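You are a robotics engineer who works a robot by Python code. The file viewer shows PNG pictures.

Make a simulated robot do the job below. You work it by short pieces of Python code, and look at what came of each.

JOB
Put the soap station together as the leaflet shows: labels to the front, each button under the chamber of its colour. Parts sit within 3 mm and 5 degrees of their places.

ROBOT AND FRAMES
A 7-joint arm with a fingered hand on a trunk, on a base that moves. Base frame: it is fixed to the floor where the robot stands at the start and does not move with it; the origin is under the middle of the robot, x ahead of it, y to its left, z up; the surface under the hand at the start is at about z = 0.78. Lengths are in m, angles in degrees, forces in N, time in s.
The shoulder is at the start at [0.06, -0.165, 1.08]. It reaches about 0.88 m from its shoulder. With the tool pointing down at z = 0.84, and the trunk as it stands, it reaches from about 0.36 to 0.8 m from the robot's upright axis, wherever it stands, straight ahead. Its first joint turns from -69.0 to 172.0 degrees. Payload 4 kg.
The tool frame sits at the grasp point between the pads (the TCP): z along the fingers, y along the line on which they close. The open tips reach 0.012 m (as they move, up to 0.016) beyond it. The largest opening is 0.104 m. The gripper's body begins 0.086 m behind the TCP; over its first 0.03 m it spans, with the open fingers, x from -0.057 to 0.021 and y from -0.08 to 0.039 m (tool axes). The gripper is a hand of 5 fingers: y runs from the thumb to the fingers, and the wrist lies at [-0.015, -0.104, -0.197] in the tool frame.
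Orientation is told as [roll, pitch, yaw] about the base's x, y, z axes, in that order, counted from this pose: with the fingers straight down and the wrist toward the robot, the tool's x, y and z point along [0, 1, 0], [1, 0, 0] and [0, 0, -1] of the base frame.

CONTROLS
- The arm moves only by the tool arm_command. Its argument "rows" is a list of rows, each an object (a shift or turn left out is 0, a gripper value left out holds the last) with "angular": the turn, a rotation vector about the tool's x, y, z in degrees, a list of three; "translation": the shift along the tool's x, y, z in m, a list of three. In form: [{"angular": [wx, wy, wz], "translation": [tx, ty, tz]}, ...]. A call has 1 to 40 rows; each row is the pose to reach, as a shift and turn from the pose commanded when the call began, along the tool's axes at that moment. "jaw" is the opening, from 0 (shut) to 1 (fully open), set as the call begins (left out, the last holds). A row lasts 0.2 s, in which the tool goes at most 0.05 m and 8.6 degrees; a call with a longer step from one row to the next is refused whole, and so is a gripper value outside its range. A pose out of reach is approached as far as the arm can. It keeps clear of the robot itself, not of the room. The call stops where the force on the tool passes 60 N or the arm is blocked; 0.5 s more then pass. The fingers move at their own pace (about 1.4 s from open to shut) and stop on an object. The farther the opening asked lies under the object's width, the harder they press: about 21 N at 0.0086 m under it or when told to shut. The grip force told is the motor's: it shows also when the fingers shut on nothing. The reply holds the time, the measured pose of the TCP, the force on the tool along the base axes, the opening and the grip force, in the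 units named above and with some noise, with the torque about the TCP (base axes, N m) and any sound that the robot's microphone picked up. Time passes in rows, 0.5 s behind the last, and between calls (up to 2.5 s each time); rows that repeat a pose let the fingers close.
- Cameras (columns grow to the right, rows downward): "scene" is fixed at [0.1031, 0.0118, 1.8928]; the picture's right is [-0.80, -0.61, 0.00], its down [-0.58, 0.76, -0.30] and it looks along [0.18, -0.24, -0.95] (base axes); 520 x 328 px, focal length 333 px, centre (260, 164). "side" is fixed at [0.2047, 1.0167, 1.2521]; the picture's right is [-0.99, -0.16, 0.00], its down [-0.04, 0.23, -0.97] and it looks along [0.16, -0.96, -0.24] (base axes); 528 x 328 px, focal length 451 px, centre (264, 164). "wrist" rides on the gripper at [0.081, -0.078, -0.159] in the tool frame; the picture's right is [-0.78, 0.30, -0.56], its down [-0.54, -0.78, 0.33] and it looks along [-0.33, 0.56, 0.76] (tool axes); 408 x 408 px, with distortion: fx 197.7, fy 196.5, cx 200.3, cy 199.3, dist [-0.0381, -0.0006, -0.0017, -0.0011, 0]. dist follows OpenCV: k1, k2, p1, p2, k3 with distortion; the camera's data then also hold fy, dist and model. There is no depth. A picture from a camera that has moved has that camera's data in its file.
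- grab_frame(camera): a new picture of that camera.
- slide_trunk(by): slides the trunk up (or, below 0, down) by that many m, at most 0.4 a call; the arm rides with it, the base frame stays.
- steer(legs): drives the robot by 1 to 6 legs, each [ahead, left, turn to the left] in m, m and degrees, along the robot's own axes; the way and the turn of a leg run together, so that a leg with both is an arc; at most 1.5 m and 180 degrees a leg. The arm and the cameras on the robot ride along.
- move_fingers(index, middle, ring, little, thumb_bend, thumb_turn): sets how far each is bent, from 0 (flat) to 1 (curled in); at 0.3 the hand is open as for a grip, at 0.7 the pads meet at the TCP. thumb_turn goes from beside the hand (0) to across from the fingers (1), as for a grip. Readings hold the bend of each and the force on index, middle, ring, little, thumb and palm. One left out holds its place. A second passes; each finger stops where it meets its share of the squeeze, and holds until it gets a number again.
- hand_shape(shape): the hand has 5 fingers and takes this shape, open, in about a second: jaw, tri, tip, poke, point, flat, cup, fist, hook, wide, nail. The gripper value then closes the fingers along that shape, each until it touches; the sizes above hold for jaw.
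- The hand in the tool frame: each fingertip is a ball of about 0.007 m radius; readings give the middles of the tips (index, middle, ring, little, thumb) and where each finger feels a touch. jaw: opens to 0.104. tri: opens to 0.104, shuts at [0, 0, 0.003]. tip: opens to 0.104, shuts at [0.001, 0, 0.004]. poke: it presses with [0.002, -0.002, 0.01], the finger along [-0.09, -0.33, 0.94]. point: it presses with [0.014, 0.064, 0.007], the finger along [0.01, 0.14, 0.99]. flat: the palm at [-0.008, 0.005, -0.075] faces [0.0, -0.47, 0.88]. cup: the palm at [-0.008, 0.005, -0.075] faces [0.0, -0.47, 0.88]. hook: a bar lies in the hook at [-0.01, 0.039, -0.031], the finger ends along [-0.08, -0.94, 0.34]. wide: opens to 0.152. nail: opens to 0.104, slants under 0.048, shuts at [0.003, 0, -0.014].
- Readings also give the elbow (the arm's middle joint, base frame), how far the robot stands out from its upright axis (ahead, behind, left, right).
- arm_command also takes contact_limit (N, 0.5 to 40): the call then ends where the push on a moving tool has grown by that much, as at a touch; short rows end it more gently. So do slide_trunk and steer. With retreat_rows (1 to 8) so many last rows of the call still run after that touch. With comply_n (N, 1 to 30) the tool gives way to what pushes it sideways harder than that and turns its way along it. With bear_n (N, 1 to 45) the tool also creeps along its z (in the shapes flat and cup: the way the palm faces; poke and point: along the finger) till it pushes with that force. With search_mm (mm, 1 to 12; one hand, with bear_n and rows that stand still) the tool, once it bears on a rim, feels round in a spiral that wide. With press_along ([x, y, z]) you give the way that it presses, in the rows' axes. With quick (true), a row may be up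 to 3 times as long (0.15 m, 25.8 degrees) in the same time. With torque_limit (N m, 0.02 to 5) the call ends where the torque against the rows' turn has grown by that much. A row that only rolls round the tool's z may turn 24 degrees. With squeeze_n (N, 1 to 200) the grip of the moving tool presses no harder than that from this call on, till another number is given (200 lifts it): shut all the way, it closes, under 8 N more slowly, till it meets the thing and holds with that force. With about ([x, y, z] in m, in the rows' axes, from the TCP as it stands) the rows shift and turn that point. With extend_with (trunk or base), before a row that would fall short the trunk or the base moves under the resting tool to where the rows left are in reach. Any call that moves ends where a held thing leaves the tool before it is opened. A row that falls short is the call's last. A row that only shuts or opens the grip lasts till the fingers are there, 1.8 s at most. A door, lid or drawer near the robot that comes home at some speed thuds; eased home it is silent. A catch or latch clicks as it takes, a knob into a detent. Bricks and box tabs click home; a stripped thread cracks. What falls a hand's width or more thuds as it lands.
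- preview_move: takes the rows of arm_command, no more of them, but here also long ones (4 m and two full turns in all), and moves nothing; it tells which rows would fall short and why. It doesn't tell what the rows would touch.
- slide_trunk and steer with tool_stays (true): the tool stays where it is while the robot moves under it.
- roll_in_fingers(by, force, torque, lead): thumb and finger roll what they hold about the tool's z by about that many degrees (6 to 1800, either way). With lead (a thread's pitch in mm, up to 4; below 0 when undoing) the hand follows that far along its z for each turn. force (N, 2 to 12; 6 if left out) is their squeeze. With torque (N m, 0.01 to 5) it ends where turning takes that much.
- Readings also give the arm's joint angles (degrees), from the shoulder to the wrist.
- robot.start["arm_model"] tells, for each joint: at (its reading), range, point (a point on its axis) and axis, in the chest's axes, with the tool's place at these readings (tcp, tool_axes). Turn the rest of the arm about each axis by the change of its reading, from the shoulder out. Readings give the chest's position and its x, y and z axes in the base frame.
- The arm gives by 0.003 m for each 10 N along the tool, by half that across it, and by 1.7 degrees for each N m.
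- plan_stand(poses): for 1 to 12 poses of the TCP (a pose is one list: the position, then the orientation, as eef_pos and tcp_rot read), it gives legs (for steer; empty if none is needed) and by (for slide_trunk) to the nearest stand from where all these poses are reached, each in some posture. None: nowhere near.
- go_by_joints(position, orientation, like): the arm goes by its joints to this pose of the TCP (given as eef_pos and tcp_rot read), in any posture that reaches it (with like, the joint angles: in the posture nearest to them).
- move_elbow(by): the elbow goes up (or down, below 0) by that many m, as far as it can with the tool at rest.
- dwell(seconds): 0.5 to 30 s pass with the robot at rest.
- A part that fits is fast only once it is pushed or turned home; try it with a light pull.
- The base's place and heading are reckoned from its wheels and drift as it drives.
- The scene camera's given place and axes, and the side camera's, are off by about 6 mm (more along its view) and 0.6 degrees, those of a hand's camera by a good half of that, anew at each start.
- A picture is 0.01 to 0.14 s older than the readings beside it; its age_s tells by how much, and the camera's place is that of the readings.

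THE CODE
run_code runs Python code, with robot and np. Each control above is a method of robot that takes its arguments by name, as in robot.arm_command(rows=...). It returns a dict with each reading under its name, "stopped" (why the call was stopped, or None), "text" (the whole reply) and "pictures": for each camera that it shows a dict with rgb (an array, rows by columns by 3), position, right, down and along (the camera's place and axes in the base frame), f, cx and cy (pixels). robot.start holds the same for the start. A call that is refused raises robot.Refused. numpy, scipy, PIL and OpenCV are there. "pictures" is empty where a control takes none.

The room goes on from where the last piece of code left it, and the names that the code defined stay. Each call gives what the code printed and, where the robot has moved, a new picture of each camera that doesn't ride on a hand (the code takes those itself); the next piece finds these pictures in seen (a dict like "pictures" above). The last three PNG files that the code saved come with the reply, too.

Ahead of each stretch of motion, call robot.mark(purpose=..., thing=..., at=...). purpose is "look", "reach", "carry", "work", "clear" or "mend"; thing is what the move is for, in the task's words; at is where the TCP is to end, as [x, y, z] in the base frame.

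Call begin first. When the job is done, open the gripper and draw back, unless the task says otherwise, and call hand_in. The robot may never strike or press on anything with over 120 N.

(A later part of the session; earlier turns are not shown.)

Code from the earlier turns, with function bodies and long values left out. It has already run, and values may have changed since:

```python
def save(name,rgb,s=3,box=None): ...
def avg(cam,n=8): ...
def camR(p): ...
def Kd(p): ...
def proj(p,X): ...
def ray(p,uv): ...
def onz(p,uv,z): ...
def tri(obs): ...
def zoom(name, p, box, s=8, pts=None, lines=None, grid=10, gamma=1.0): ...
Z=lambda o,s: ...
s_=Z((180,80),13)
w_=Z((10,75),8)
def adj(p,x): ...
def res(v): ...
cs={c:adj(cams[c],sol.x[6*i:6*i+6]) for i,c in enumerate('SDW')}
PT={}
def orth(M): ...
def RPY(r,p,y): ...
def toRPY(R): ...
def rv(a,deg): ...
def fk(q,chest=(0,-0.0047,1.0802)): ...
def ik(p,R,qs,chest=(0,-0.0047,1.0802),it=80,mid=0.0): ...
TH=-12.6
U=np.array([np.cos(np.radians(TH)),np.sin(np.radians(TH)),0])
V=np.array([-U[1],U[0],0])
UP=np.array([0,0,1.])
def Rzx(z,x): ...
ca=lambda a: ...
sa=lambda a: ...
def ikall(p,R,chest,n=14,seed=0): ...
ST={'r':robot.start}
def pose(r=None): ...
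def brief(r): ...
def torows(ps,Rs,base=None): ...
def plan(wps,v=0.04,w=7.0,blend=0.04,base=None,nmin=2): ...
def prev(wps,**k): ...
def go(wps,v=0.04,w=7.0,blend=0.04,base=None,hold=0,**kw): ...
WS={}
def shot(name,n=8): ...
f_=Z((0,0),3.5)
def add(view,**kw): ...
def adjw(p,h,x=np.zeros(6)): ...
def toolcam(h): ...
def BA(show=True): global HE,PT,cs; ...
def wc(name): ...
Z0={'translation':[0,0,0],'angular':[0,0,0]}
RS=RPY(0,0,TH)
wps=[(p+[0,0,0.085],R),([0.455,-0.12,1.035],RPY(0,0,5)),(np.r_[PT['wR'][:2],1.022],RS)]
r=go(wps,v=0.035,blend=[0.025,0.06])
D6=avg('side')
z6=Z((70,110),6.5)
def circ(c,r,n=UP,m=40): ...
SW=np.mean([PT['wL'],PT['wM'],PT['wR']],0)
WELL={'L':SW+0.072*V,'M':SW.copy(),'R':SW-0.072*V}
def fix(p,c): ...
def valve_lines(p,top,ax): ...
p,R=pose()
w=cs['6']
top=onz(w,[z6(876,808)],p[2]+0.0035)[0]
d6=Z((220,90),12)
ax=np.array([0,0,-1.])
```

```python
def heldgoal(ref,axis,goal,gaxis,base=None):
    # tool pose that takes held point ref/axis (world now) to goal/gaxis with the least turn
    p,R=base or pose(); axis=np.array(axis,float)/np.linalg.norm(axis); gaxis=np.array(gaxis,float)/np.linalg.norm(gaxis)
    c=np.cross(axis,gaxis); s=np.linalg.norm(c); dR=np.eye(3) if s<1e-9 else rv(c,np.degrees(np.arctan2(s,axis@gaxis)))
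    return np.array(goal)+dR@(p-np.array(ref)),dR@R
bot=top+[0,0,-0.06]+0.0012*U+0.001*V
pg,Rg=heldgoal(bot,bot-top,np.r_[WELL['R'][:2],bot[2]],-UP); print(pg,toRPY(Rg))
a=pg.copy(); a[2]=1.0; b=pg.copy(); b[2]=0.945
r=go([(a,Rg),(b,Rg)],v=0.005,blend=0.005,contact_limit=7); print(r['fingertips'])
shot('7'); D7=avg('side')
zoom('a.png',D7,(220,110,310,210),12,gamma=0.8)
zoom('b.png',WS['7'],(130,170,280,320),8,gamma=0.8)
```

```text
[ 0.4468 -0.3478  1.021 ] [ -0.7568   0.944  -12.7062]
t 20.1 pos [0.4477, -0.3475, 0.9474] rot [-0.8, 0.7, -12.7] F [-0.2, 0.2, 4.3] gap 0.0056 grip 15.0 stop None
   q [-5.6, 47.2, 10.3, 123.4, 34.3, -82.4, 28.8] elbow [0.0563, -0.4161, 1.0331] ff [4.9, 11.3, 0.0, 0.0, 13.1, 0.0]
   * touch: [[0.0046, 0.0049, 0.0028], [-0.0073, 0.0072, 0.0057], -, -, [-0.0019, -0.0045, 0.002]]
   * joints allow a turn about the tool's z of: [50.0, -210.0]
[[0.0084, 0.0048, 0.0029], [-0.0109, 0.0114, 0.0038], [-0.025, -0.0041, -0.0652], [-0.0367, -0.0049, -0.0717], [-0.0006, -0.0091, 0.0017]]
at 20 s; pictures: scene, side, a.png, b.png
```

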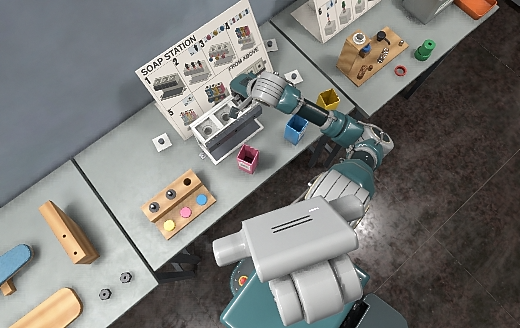

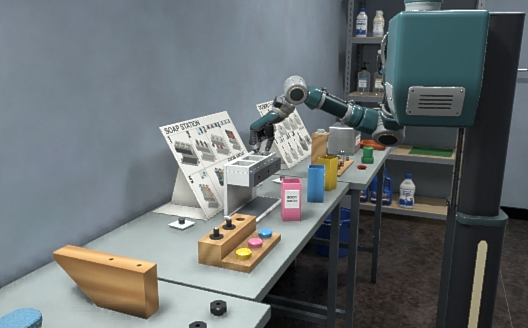

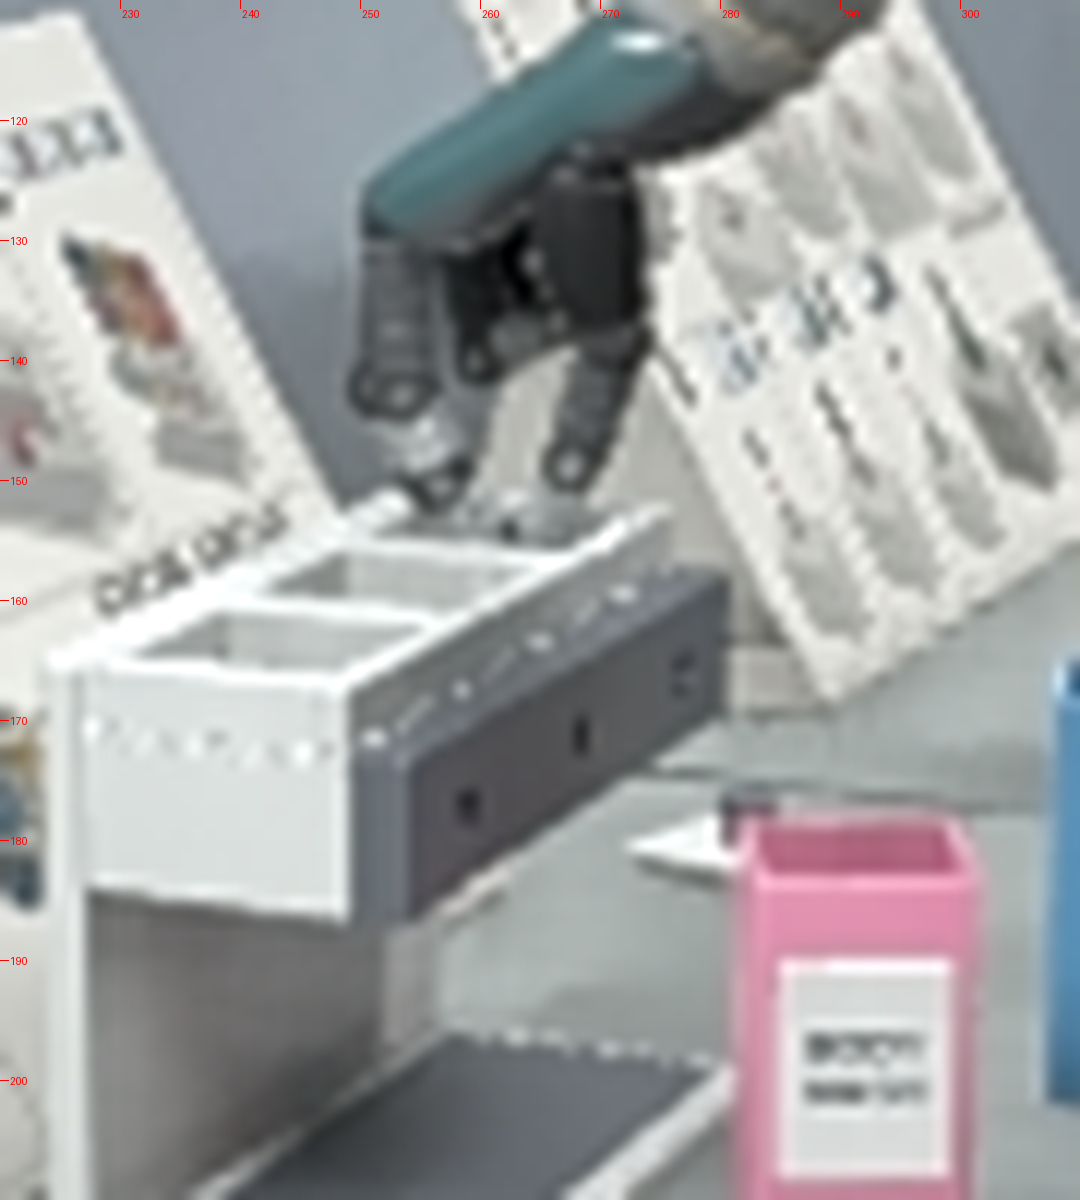

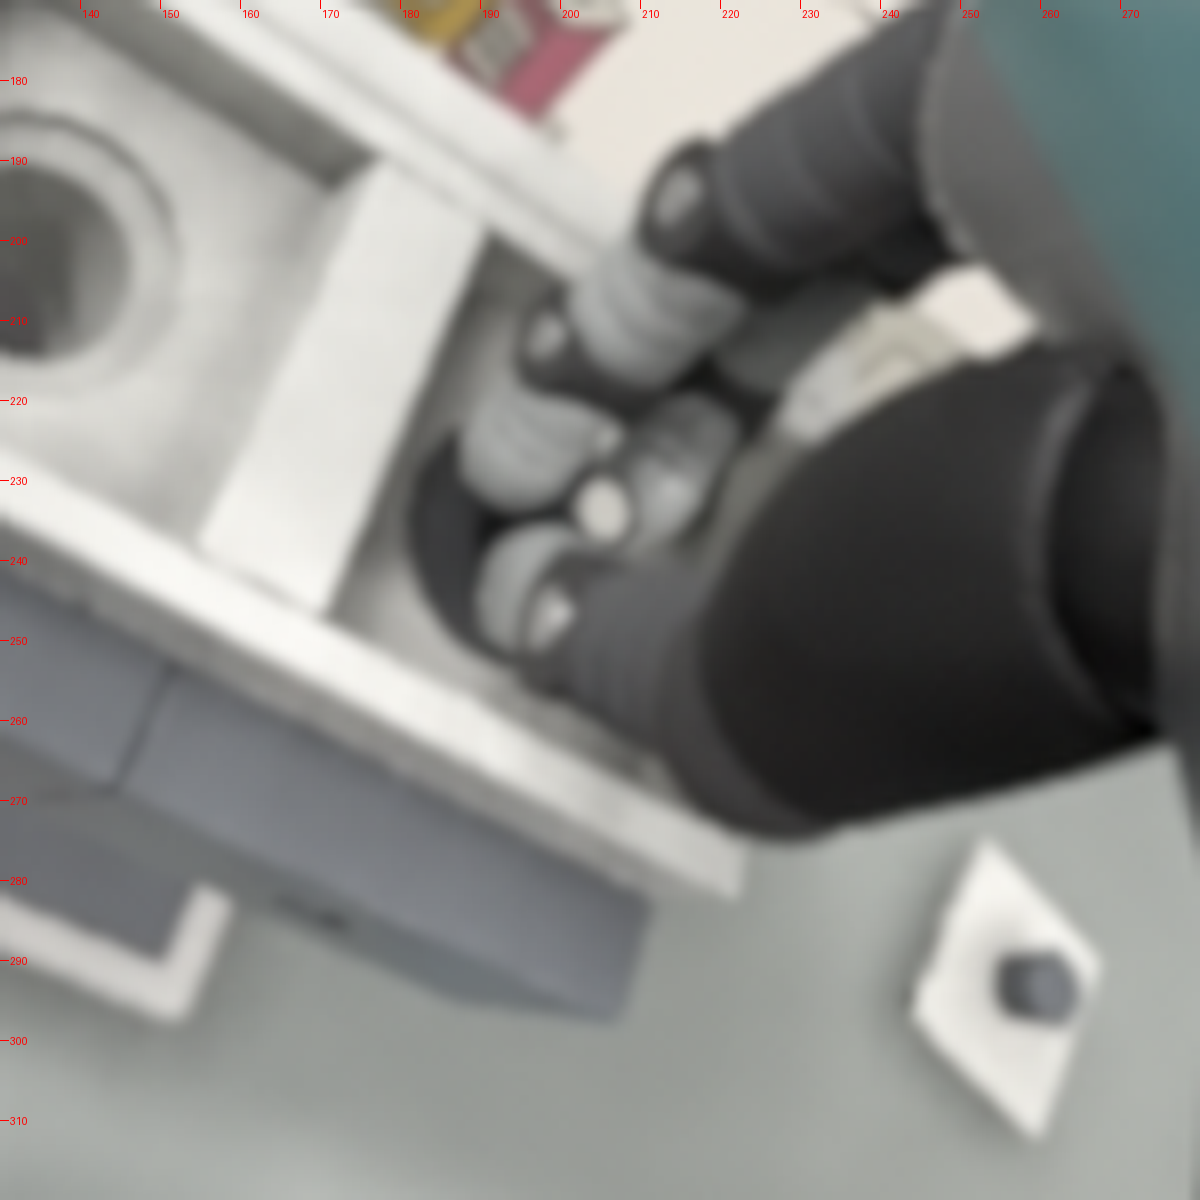

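```python
def onaxis(p,uv,c,d=UP):
    r=ray(p,[uv])[0]; A=np.c_[r,-np.array(d)]; t=np.linalg.lstsq(A,np.array(c)-p['position'],rcond=None)[0]
    X=np.array(c)+t[1]*np.array(d); return X,(p['position']+t[0]*r-X)
z7=Z((130,170),8)
print(onaxis(wc('7'),z7(603,510),WELL['R']))
zoom('a.png',WS['7'],(95,165,215,265),11,gamma=0.8,lines=[proj(wc('7'),circ(WELL['M'],.0118)),proj(wc('7'),circ(WELL['M']+[0,0,.003],.0175)),proj(wc('7'),circ(WELL['R']+[0,0,.003],.016))])
```

```text
(array([ 0.4468, -0.3502,  0.9541]), array([0.0006, 0.0004, 0.    ]))
at 20 s; pictures: a.png
```

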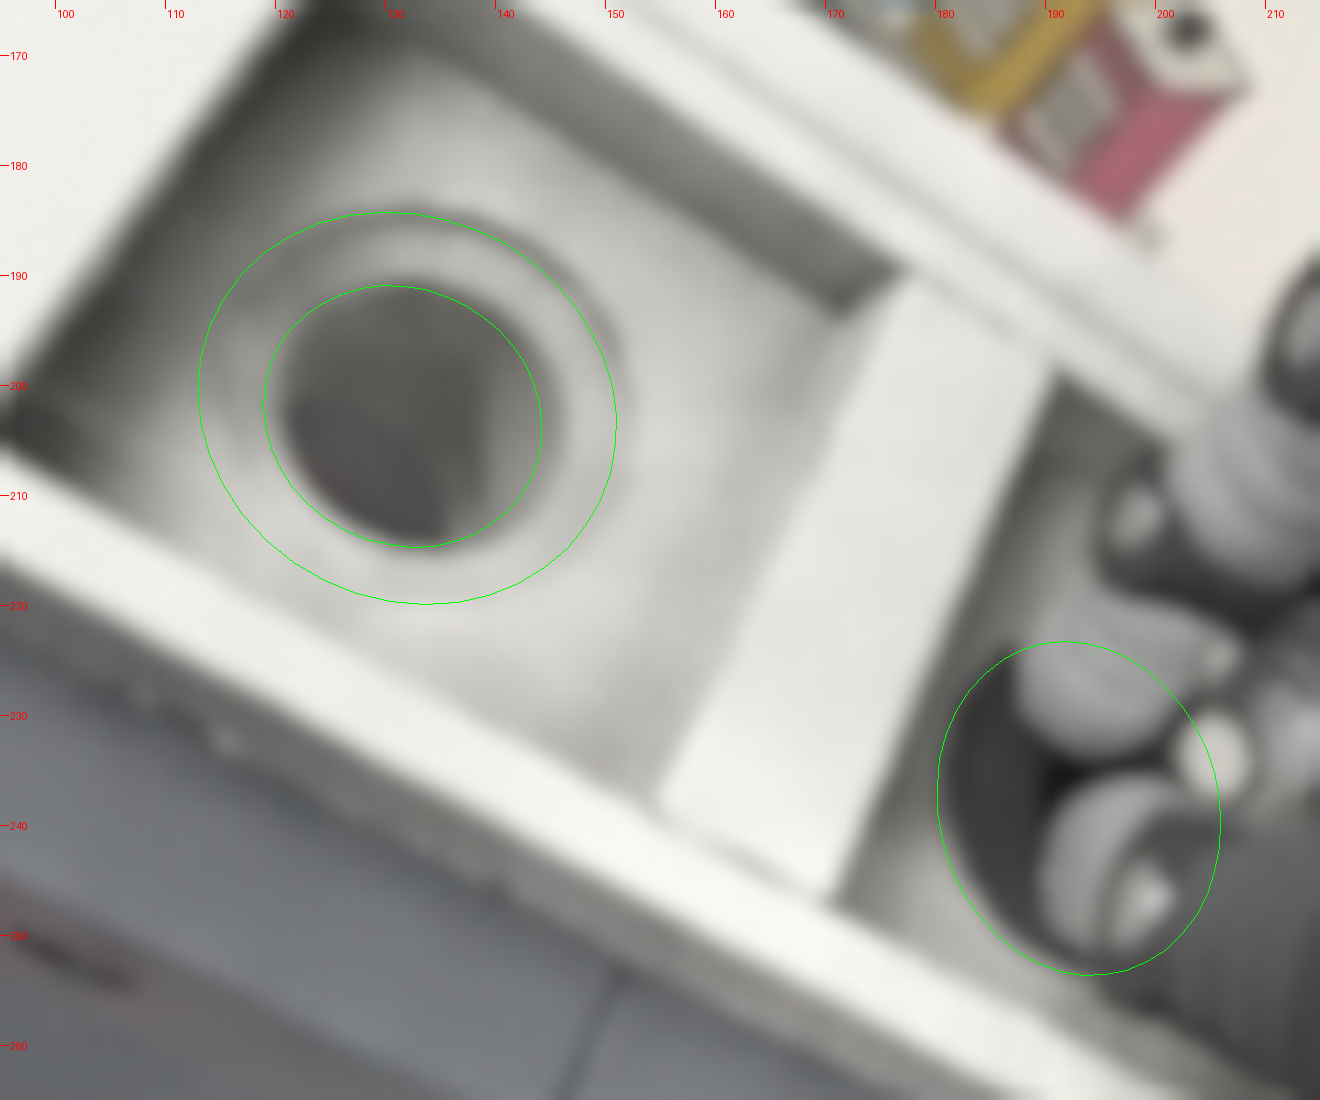

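```python
def go(wps,v=0.04,w=7.0,blend=0.04,base=None,hold=0,pre=0,**kw):
    ps,Rs=plan(wps,v,w,blend,base); rows=torows(ps,Rs,base); rows=[Z0]*pre+rows+[rows[-1]]*hold
    r=brief(robot.arm_command(rows=rows,**kw)); ST['cmd']=(ps[-1],Rs[-1]); return r
def vgrip(k,R):
    g=(PT[k+'t']+PT[k+'f'])/2; g[2]=0.858; return g-0.001*R[:,1]+0.001*R[:,0]
R2=RPY(0,0,14); g=vgrip('v2',R2)
robot.mark(purpose='reach',thing='second valve',at=g.tolist())
go([(b+[0,0,0.065],Rg),([0.465,-0.10,0.995],RPY(0,0,8)),([g[0],g[1],0.94],R2),([g[0],g[1],0.895],R2)],base=(b,Rg),pre=1,blend=[0.025,0.06,0.03],jaw=0.18)
shot('8'); S8=avg('scene'); D8=avg('side')
zoom('a.png',S8,(180,80,280,180),10)
zoom('b.png',D8,(215,135,295,200),14)
w=wc('8'); zoom('c.png',w,(60,140,260,340),6,pts=proj(w,[PT[k] for k in ['v2t','v3t','v2f','v3f','bB','bP','wd1','wd2','wd5']]))
```

```text
t 24.8 pos [0.4633, 0.0124, 0.895] rot [0.0, 0.2, 13.9] F [0.6, 0.5, 0.6] gap 0.0197 grip 0.2 stop None
   q [22.8, 20.0, -45.9, 118.0, 9.3, -88.1, 38.2] elbow [0.1972, -0.2662, 0.9652] ff [0.0, 0.0, 0.0, 0.0, 0.0, 0.1]
   * joints allow a turn about the tool's z of: [60.0, -230.0]
at 25 s; pictures: scene, side, a.png, b.png, c.png
```

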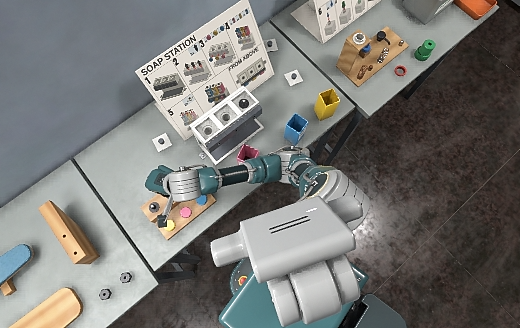

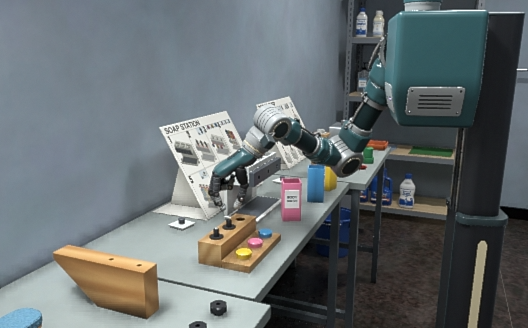

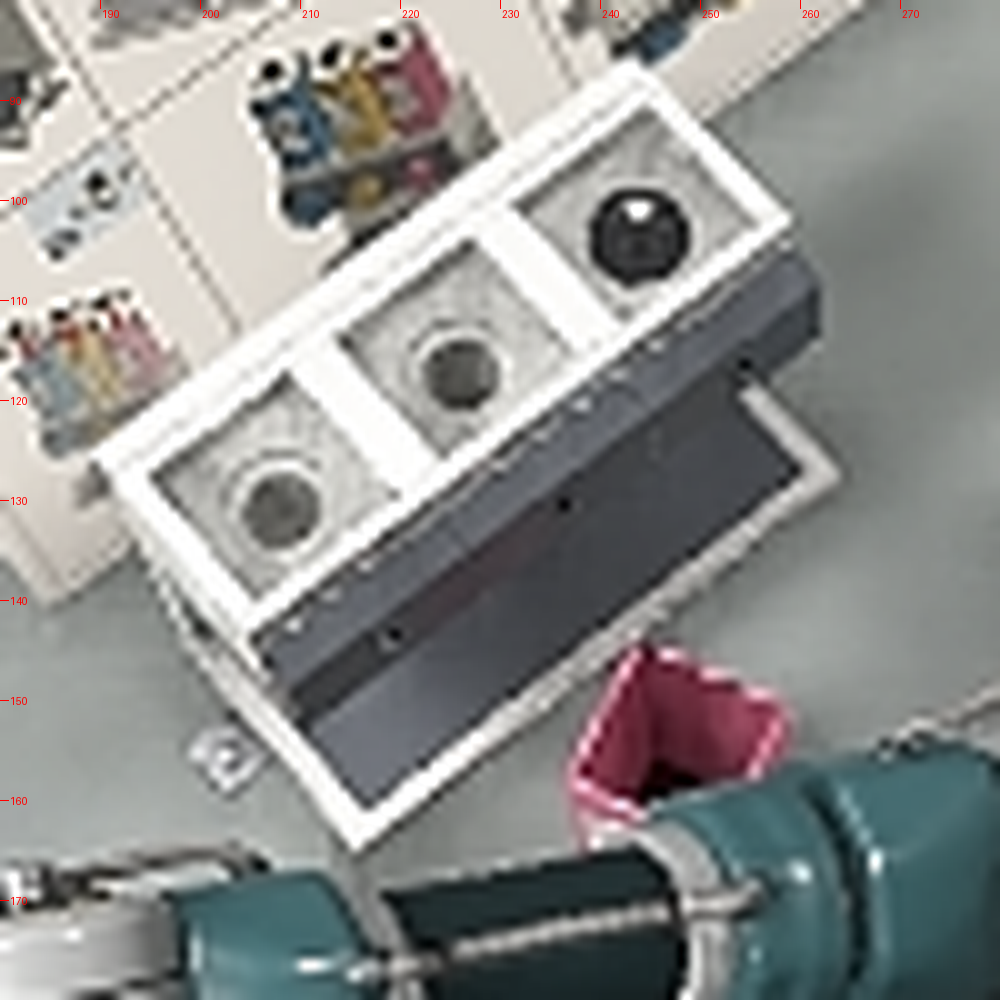

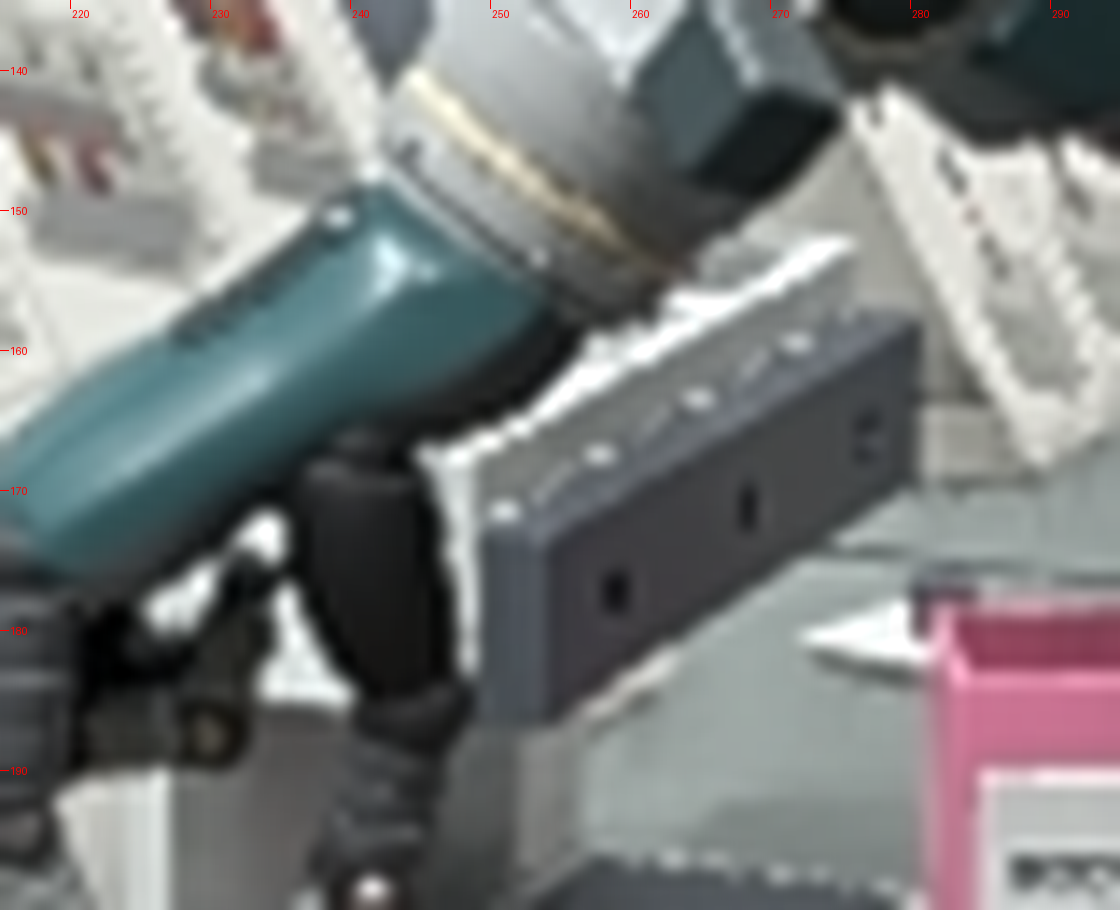

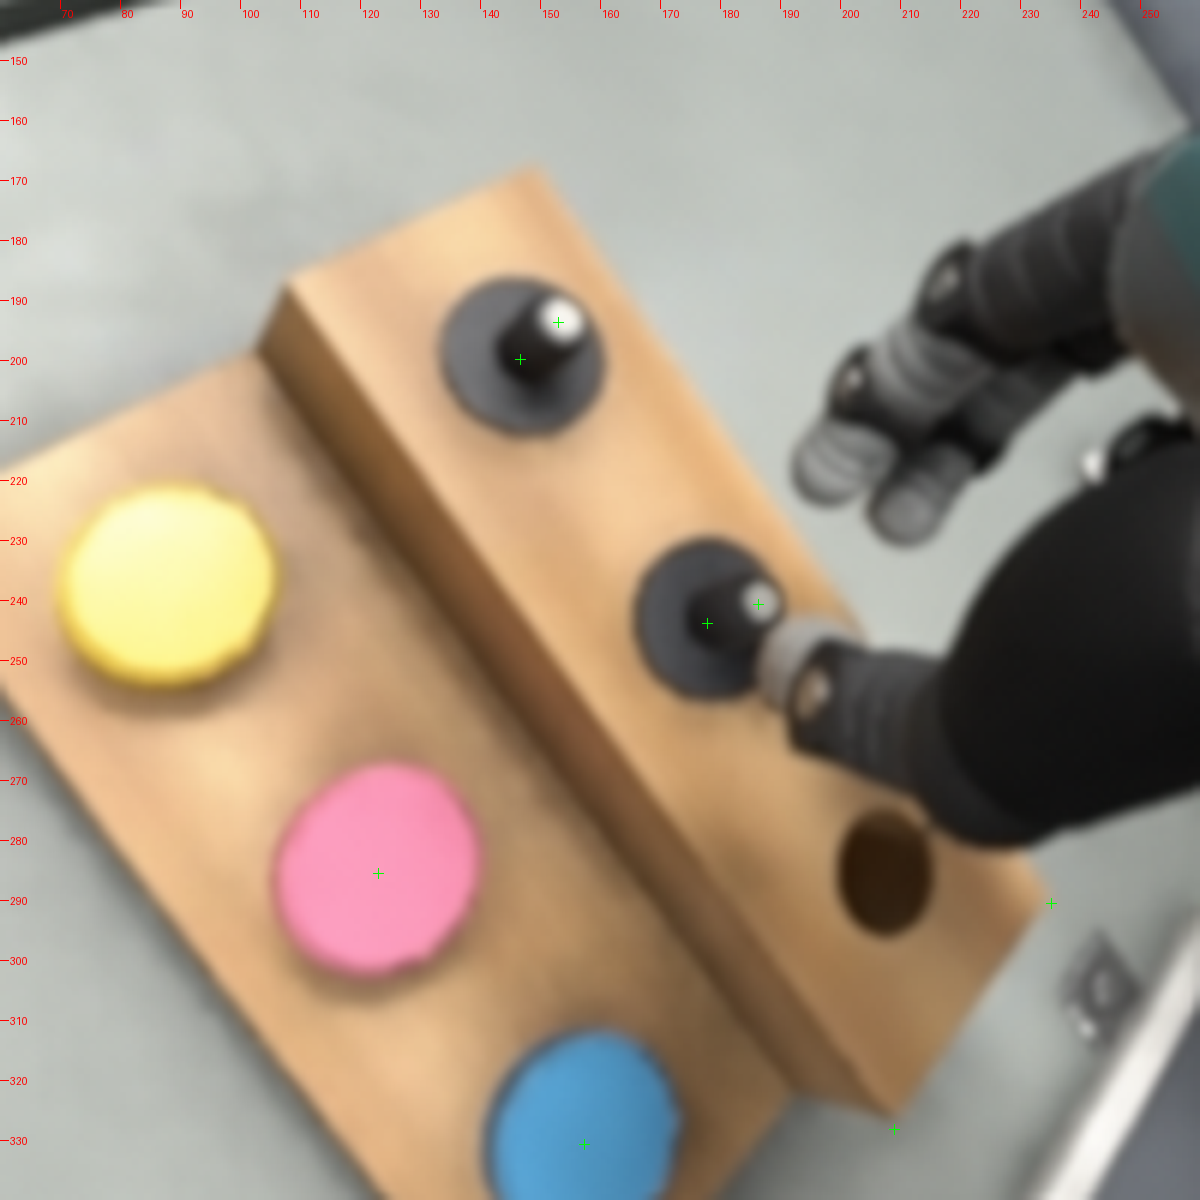

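```python
z8=Z((60,140),6); add('8',v3t=z8(561,319),v2t=z8(761,601),v3f=z8(522,357),v2f=z8(708,619),bP=z8(378,867),bY=z8(170,579),wd3=z8(537,162),wd4=z8(287,283),wd1=z8(1052,900),wd2=z8(897,1121))
go([(g,R2)],v=0.012,jaw=0.3)
r=brief(robot.arm_command(rows=[Z0],jaw=0.0,squeeze_n=15)); print(r['fingertips'])
assert min(r['finger forces'][i] for i in (0,1,4))>1.5
robot.mark(purpose='carry',thing='second valve',at=[*WELL['M'][:2].tolist(),0.947])
p,R=pose()
tgt=np.r_[WELL['M'][:2],1.015]+0.002*V
r=go([(p+[0,0,0.10],R),([0.47,-0.10,1.045],RPY(0,0,5)),(np.r_[tgt[:2],1.045],RS),(tgt,RS)],v=0.035,blend=[0.035,0.06,0.02]); print(r['fingertips'])
shot('9'); D9=avg('side')
def valve_view(name,D,key):
    p,R=pose(); w=wc(name)
    g=np.asarray(w['rgb']).mean(2); sub=g[229:239,201:208]; m=np.clip(sub-0.75*sub.max(),0,None)
    yy,xx=np.mgrid[229:239,201:208]; uv=((m*xx).sum()/m.sum()+.5,(m*yy).sum()/m.sum()+.5)
    top=onz(w,[uv],p[2]+0.0035)[0]; print('uv',uv,'top',top,R.T@(top-p))
    zoom('a.png',w,(145,215,225,275),16,gamma=0.6,lines=valve_lines(w,top,-UP)+[proj(w,circ(WELL[key],.0118))])
    zoom('b.png',w,(145,215,225,275),16,gamma=0.6)
    c=proj(cs['D'],top)[0].astype(int)
    zoom('c.png',D,(c[0]-18,c[1]-8,c[0]+18,c[1]+36),20,gamma=0.8,lines=valve_lines(cs['D'],top,-UP))
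    return top
top=valve_view('9',D9,'M')
```

```text
t 26.3 pos [0.4642, 0.0105, 0.8599] rot [0.1, 0.1, 13.9] F [-0.3, -0.4, 0.9] gap 0.027 grip 0.2 stop None
   q [19.9, 20.9, -46.8, 114.4, 7.2, -81.8, 38.5] elbow [0.1847, -0.2745, 0.9606] ff [0.0, 0.1, 0.0, 0.0, 0.0, 0.0]
   * joints allow a turn about the tool's z of: [70.0, -230.0]
t 28.0 pos [0.4645, 0.0104, 0.8594] rot [0.1, 0.1, 13.9] F [0.6, -0.5, 0.7] gap 0.0045 grip 11.1 stop None
   q [19.9, 20.9, -46.8, 114.3, 7.2, -81.7, 38.5] elbow [0.1847, -0.2745, 0.9606] ff [5.5, 7.8, 0.1, 0.0, 10.6, 0.0]
   * mean force: [0.0, -0.16, 0.0]
   * touch: [[0.0053, 0.007, 0.0036], [-0.0064, 0.0079, 0.0041], -, -, [-0.001, -0.0034, 0.0027]]
   * joints allow a turn about the tool's z of: [70.0, -230.0]
[[0.0086, 0.0092, 0.0035], [-0.0095, 0.0121, 0.0045], [-0.025, -0.0068, -0.0612], [-0.0358, -0.0087, -0.0668], [0.0001, -0.0087, 0.0028]]
t 31.4 pos [0.4646, -0.2785, 1.0137] rot [-0.2, -0.2, -12.2] F [-0.6, 0.4, 0.0] gap 0.0043 grip 14.8 stop None
   q [14.1, 55.7, -8.4, 129.8, 38.3, -92.0, 46.0] elbow [0.1277, -0.4427, 1.0772] ff [6.4, 10.6, 0.1, 0.1, 13.7, 0.0]
   * touch: [[0.0041, 0.0071, 0.004], [-0.0072, 0.0095, 0.0043], -, -, [-0.0001, -0.0034, 0.0035]]
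   * joints allow a turn about the tool's z of: [30.0, -230.0]
[[0.0091, 0.0078, 0.0043], [-0.0092, 0.0113, 0.0043], [-0.0253, -0.0049, -0.0655], [-0.0365, -0.0065, -0.0702], [0.0003, -0.0076, 0.0026]]
uv (np.float64(205.41851463467293), np.float64(232.06657311167996)) top [ 0.4662 -0.2809  1.0172] [-0.002   0.0021 -0.0035]
at 31 s; pictures: scene, side, a.png, b.png, c.png
```

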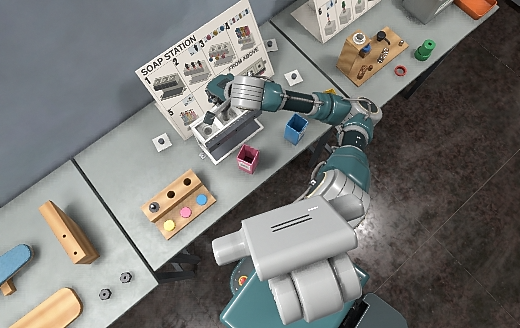

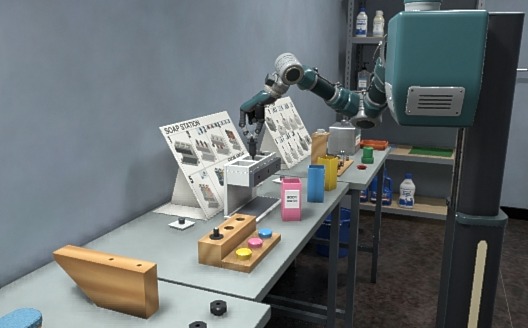

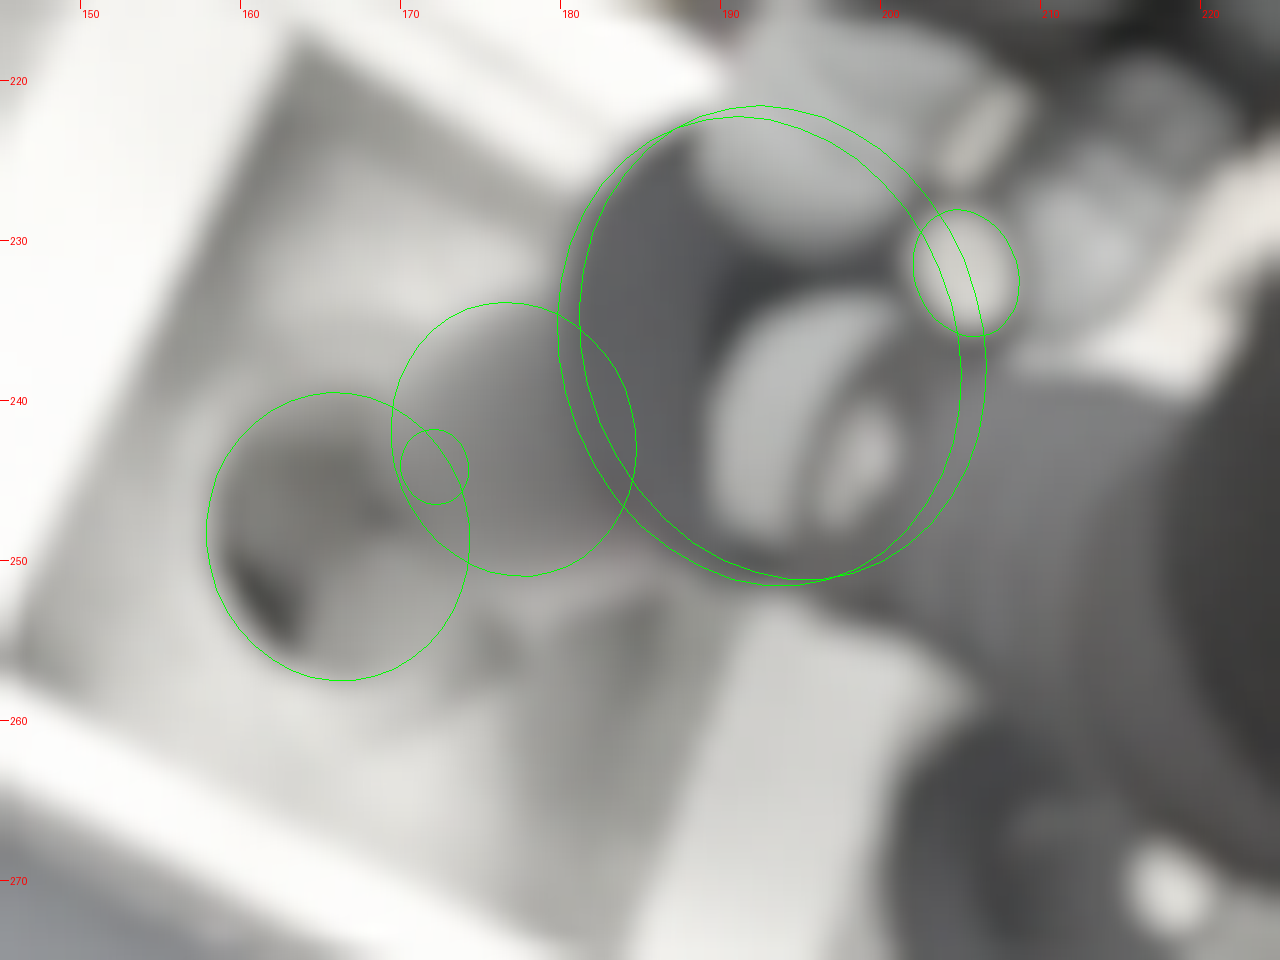

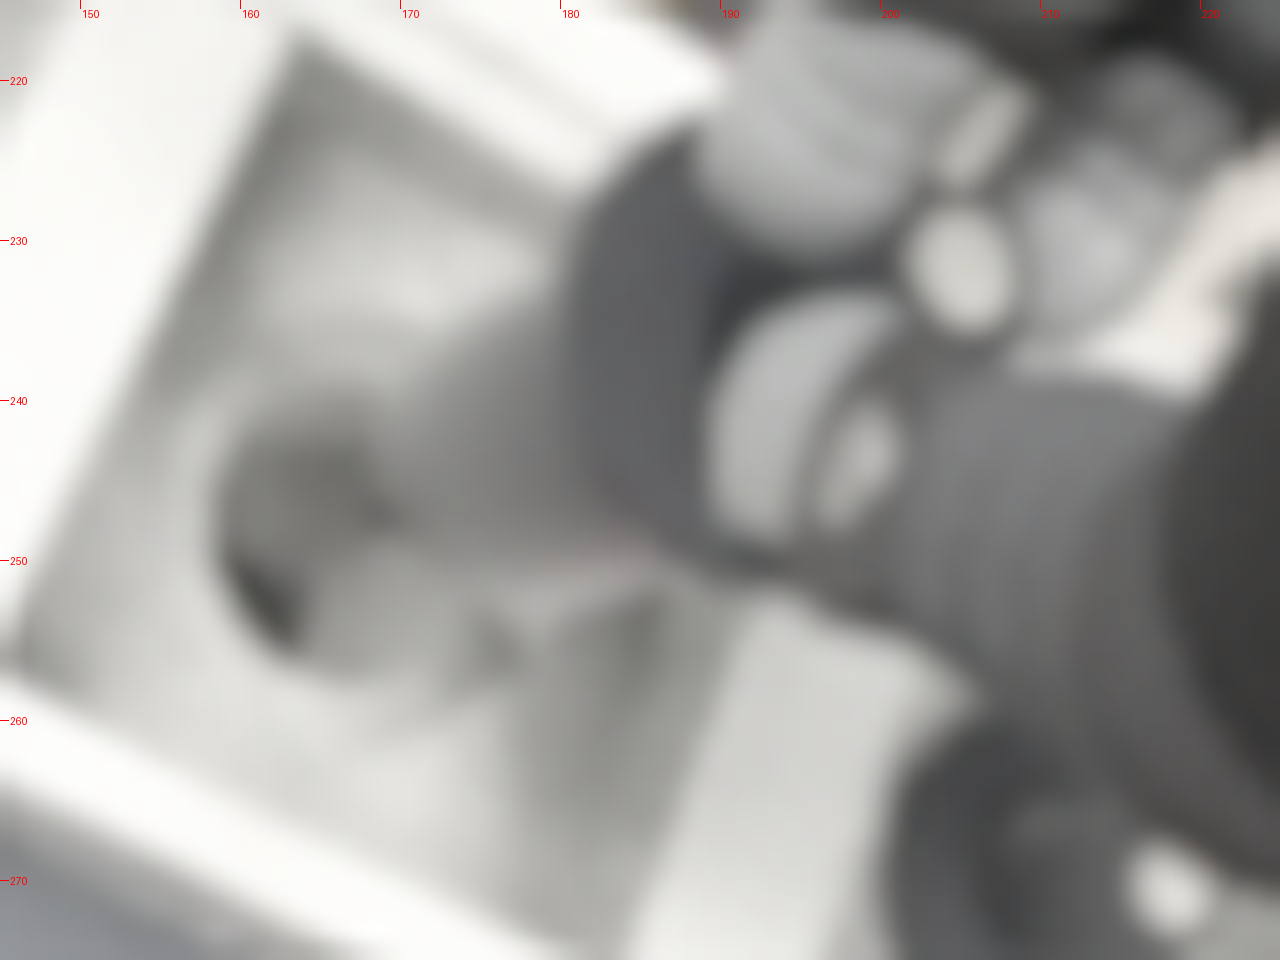

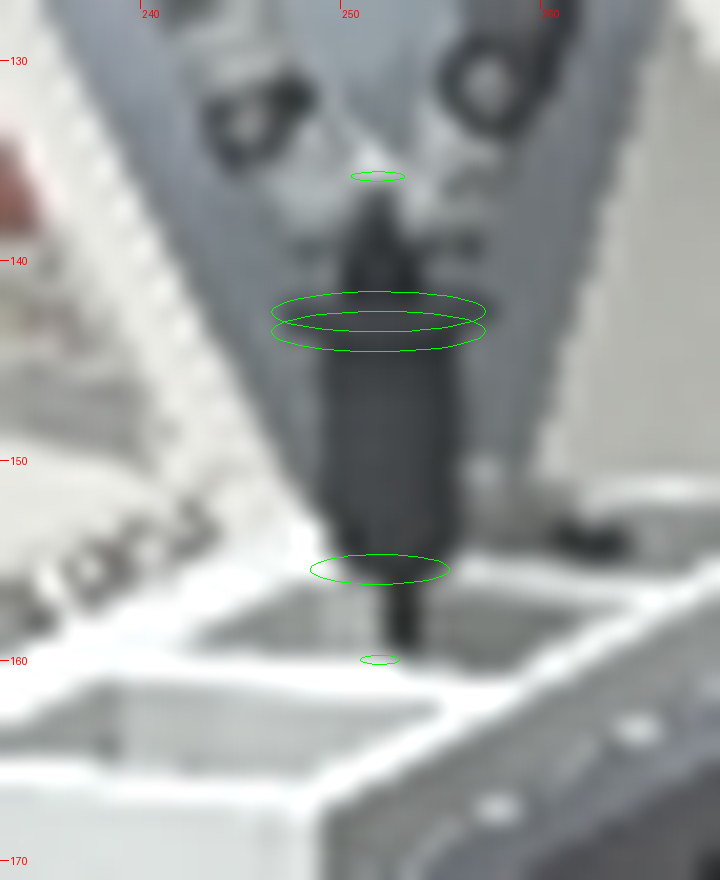

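```python
bot=top+[0,0,-0.06]-0.0021*U+0.0018*V
pg,Rg=heldgoal(bot,bot-top,np.r_[WELL['M'][:2],bot[2]],-UP); print(pg,toRPY(Rg))
a=pg.copy(); a[2]=1.0; b=pg.copy(); b[2]=0.9455
r=go([(a,Rg),(b,Rg)],v=0.005,w=1.2,blend=0.004,contact_limit=7); print(r['fingertips'])
shot('10'); w=wc('10')
zoom('a.png',w,(100,165,240,280),9,gamma=0.8,lines=[proj(w,circ(WELL['L'],.0118)),proj(w,circ(WELL['L']+[0,0,.003],.0175)),proj(w,circ(WELL['M']+[0,0,.003],.016))])
```

```text
[ 0.461  -0.2777  1.0136] [ -1.9325  -2.1915 -12.1638]
t 34.9 pos [0.46, -0.2766, 0.9472] rot [-1.8, -2.2, -12.2] F [0.1, -2.4, 5.2] gap 0.0042 grip 14.8 stop None
   q [4.2, 53.6, -11.4, 128.3, 26.4, -82.1, 47.2] elbow [0.0923, -0.4368, 1.0574] ff [5.9, 12.8, 0.0, 0.0, 14.2, 0.1]
   * touch: [[0.0045, 0.0056, 0.0023], [-0.0076, 0.0086, 0.0049], -, -, [-0.0016, -0.0033, 0.002]]
   * joints allow a turn about the tool's z of: [40.0, -230.0]
[[0.0093, 0.007, 0.0031], [-0.0107, 0.0121, 0.0038], [-0.0253, -0.0049, -0.0655], [-0.0365, -0.0065, -0.0702], [-0.0013, -0.0082, 0.004]]
at 35 s; pictures: scene, side, a.png
```

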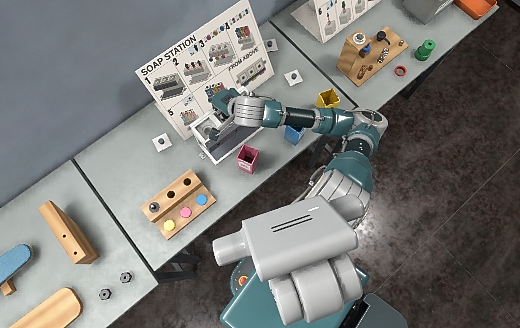

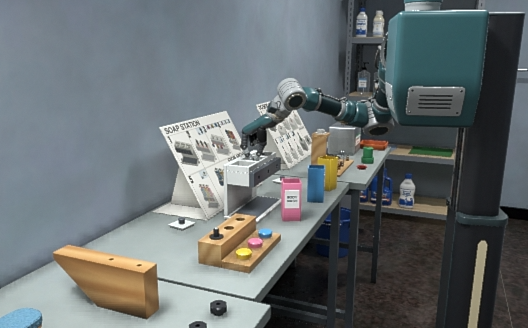

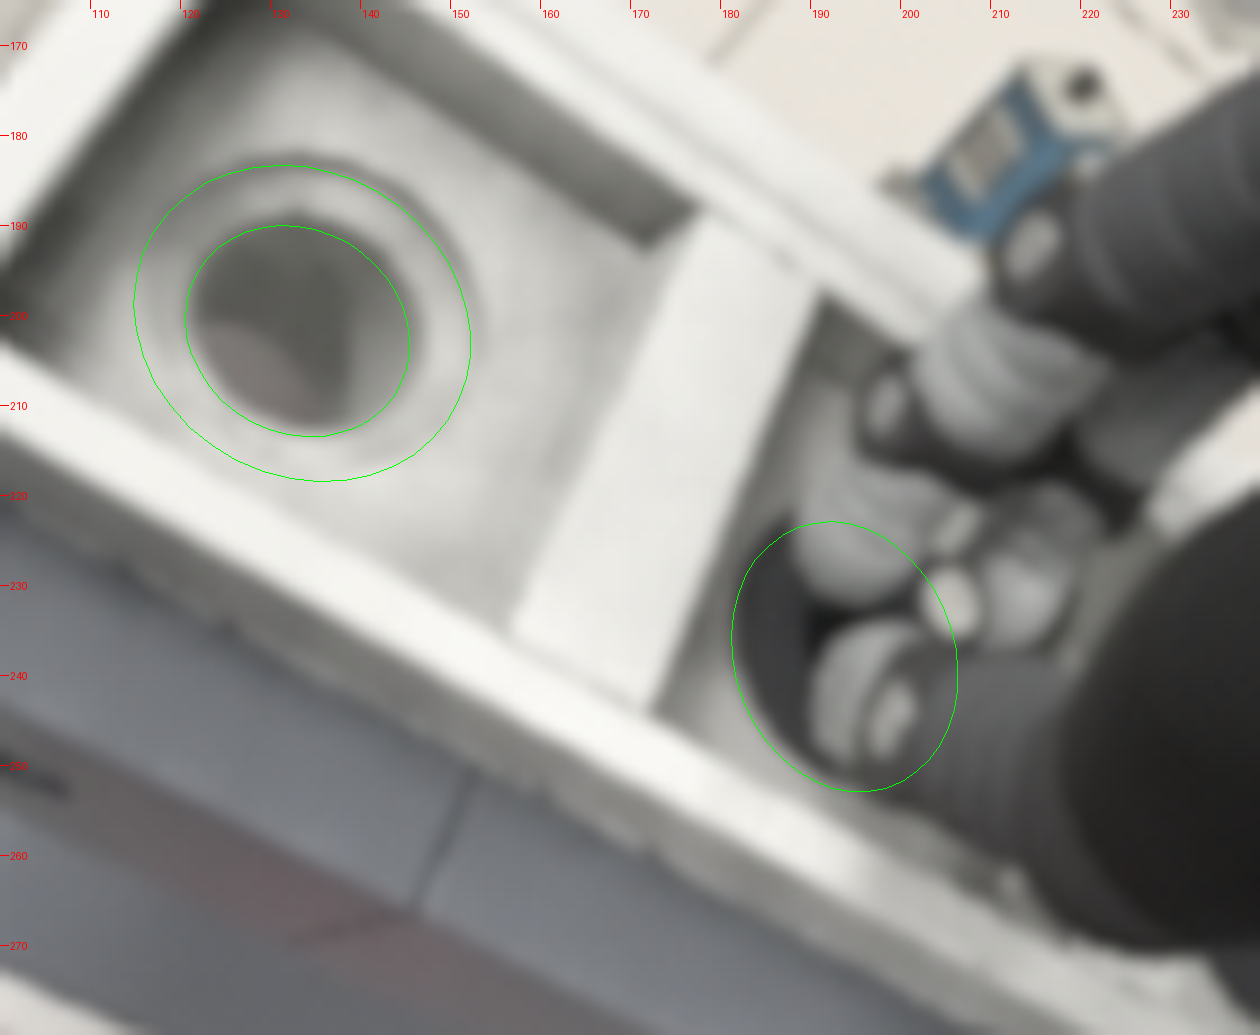

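```python
R3=RPY(0,0,18); g=vgrip('v3',R3)
robot.mark(purpose='reach',thing='third valve',at=g.tolist())
go([(b+[0,0,0.065],Rg),([0.478,-0.07,0.995],RPY(0,0,10)),([g[0],g[1],0.94],R3),([g[0],g[1],0.892],R3)],base=(b,Rg),pre=1,blend=[0.025,0.06,0.03],jaw=0.18)
shot('11'); S11=avg('scene')
go([(g,R3)],v=0.012,jaw=0.3)
r=brief(robot.arm_command(rows=[Z0],jaw=0.0,squeeze_n=15)); print(r['fingertips'])
assert min(r['finger forces'][i] for i in (0,1,4))>1.5
robot.mark(purpose='carry',thing='third valve',at=[*WELL['L'][:2].tolist(),0.947])
p,R=pose()
tgt=np.r_[WELL['L'][:2],1.015]+0.002*V-0.0015*U
r=go([(p+[0,0,0.10],R),([0.48,-0.06,1.045],RPY(0,0,5)),(np.r_[tgt[:2],1.045],RS),(tgt,RS)],v=0.035,blend=[0.035,0.06,0.02]); print(r['fingertips'])
shot('12'); D12=avg('side')
top=valve_view('12',D12,'L')
```

```text
t 39.7 pos [0.4774, 0.0771, 0.8933] rot [0.3, 0.0, 17.9] F [0.9, -0.6, -0.1] gap 0.0178 grip 0.1 stop None
   q [31.4, 15.2, -55.2, 110.0, 10.8, -85.8, 42.7] elbow [0.2412, -0.2357, 0.9858] ff [0.0, 0.1, 0.1, 0.1, 0.0, 0.0]
   * joints allow a turn about the tool's z of: [60.0, -220.0]
t 41.3 pos [0.4802, 0.0741, 0.8588] rot [0.0, -0.1, 18.0] F [-1.2, 0.5, 0.8] gap 0.0282 grip 0.0 stop None
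   q [29.0, 15.8, -56.4, 106.4, 8.5, -80.3, 42.8] elbow [0.2301, -0.2411, 0.9749] ff [0.0, 0.0, 0.0, 0.1, 0.0, 0.1]
   * joints allow a turn about the tool's z of: [70.0, -220.0]
t 43.3 pos [0.4795, 0.0729, 0.8587] rot [0.1, -0.2, 18.0] F [0.4, 1.5, 0.5] gap 0.0029 grip 10.4 stop None
   q [28.8, 16.0, -56.4, 106.6, 8.5, -80.3, 42.8] elbow [0.228, -0.2422, 0.9769] ff [6.1, 6.0, 0.0, 0.0, 9.6, 0.0]
   * mean force: [-0.09, 0.2, 0.21]
   * touch: [[0.005, 0.0065, 0.0057], [-0.0065, 0.0068, 0.0039], -, -, [0.0008, -0.0052, 0.0035]]
   * joints allow a turn about the tool's z of: [70.0, -220.0]
[[0.0086, 0.0063, 0.0053], [-0.0093, 0.0113, 0.0051], [-0.0247, -0.0071, -0.0629], [-0.0356, -0.0086, -0.0676], [0.0, -0.0101, 0.0034]]
t 46.7 pos [0.4769, -0.2065, 1.0175] rot [-0.5, 0.1, -12.7] F [0.1, -1.0, -0.4] gap 0.003 grip 10.5 stop None
   q [29.1, 47.3, -25.6, 130.0, 31.5, -101.7, 53.4] elbow [0.1932, -0.4085, 1.0593] ff [9.1, 10.0, 0.1, 0.0, 10.2, 0.0]
   * touch: [[0.0044, 0.0052, 0.0034], [-0.0058, 0.0082, 0.0041], -, -, [0.0001, -0.0046, 0.0035]]
   * joints allow a turn about the tool's z of: [20.0, -240.0]
[[0.009, 0.007, 0.0038], [-0.0093, 0.0113, 0.0051], [-0.0251, -0.0039, -0.0663], [-0.0364, -0.0045, -0.071], [-0.0001, -0.0086, 0.0035]]
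uv (np.float64(204.64884317267902), np.float64(233.04971152165047)) top [ 0.4775 -0.2081  1.021 ] [-0.0014  0.0009 -0.0035]
at 47 s; pictures: scene, side, a.png, b.png, c.png
```

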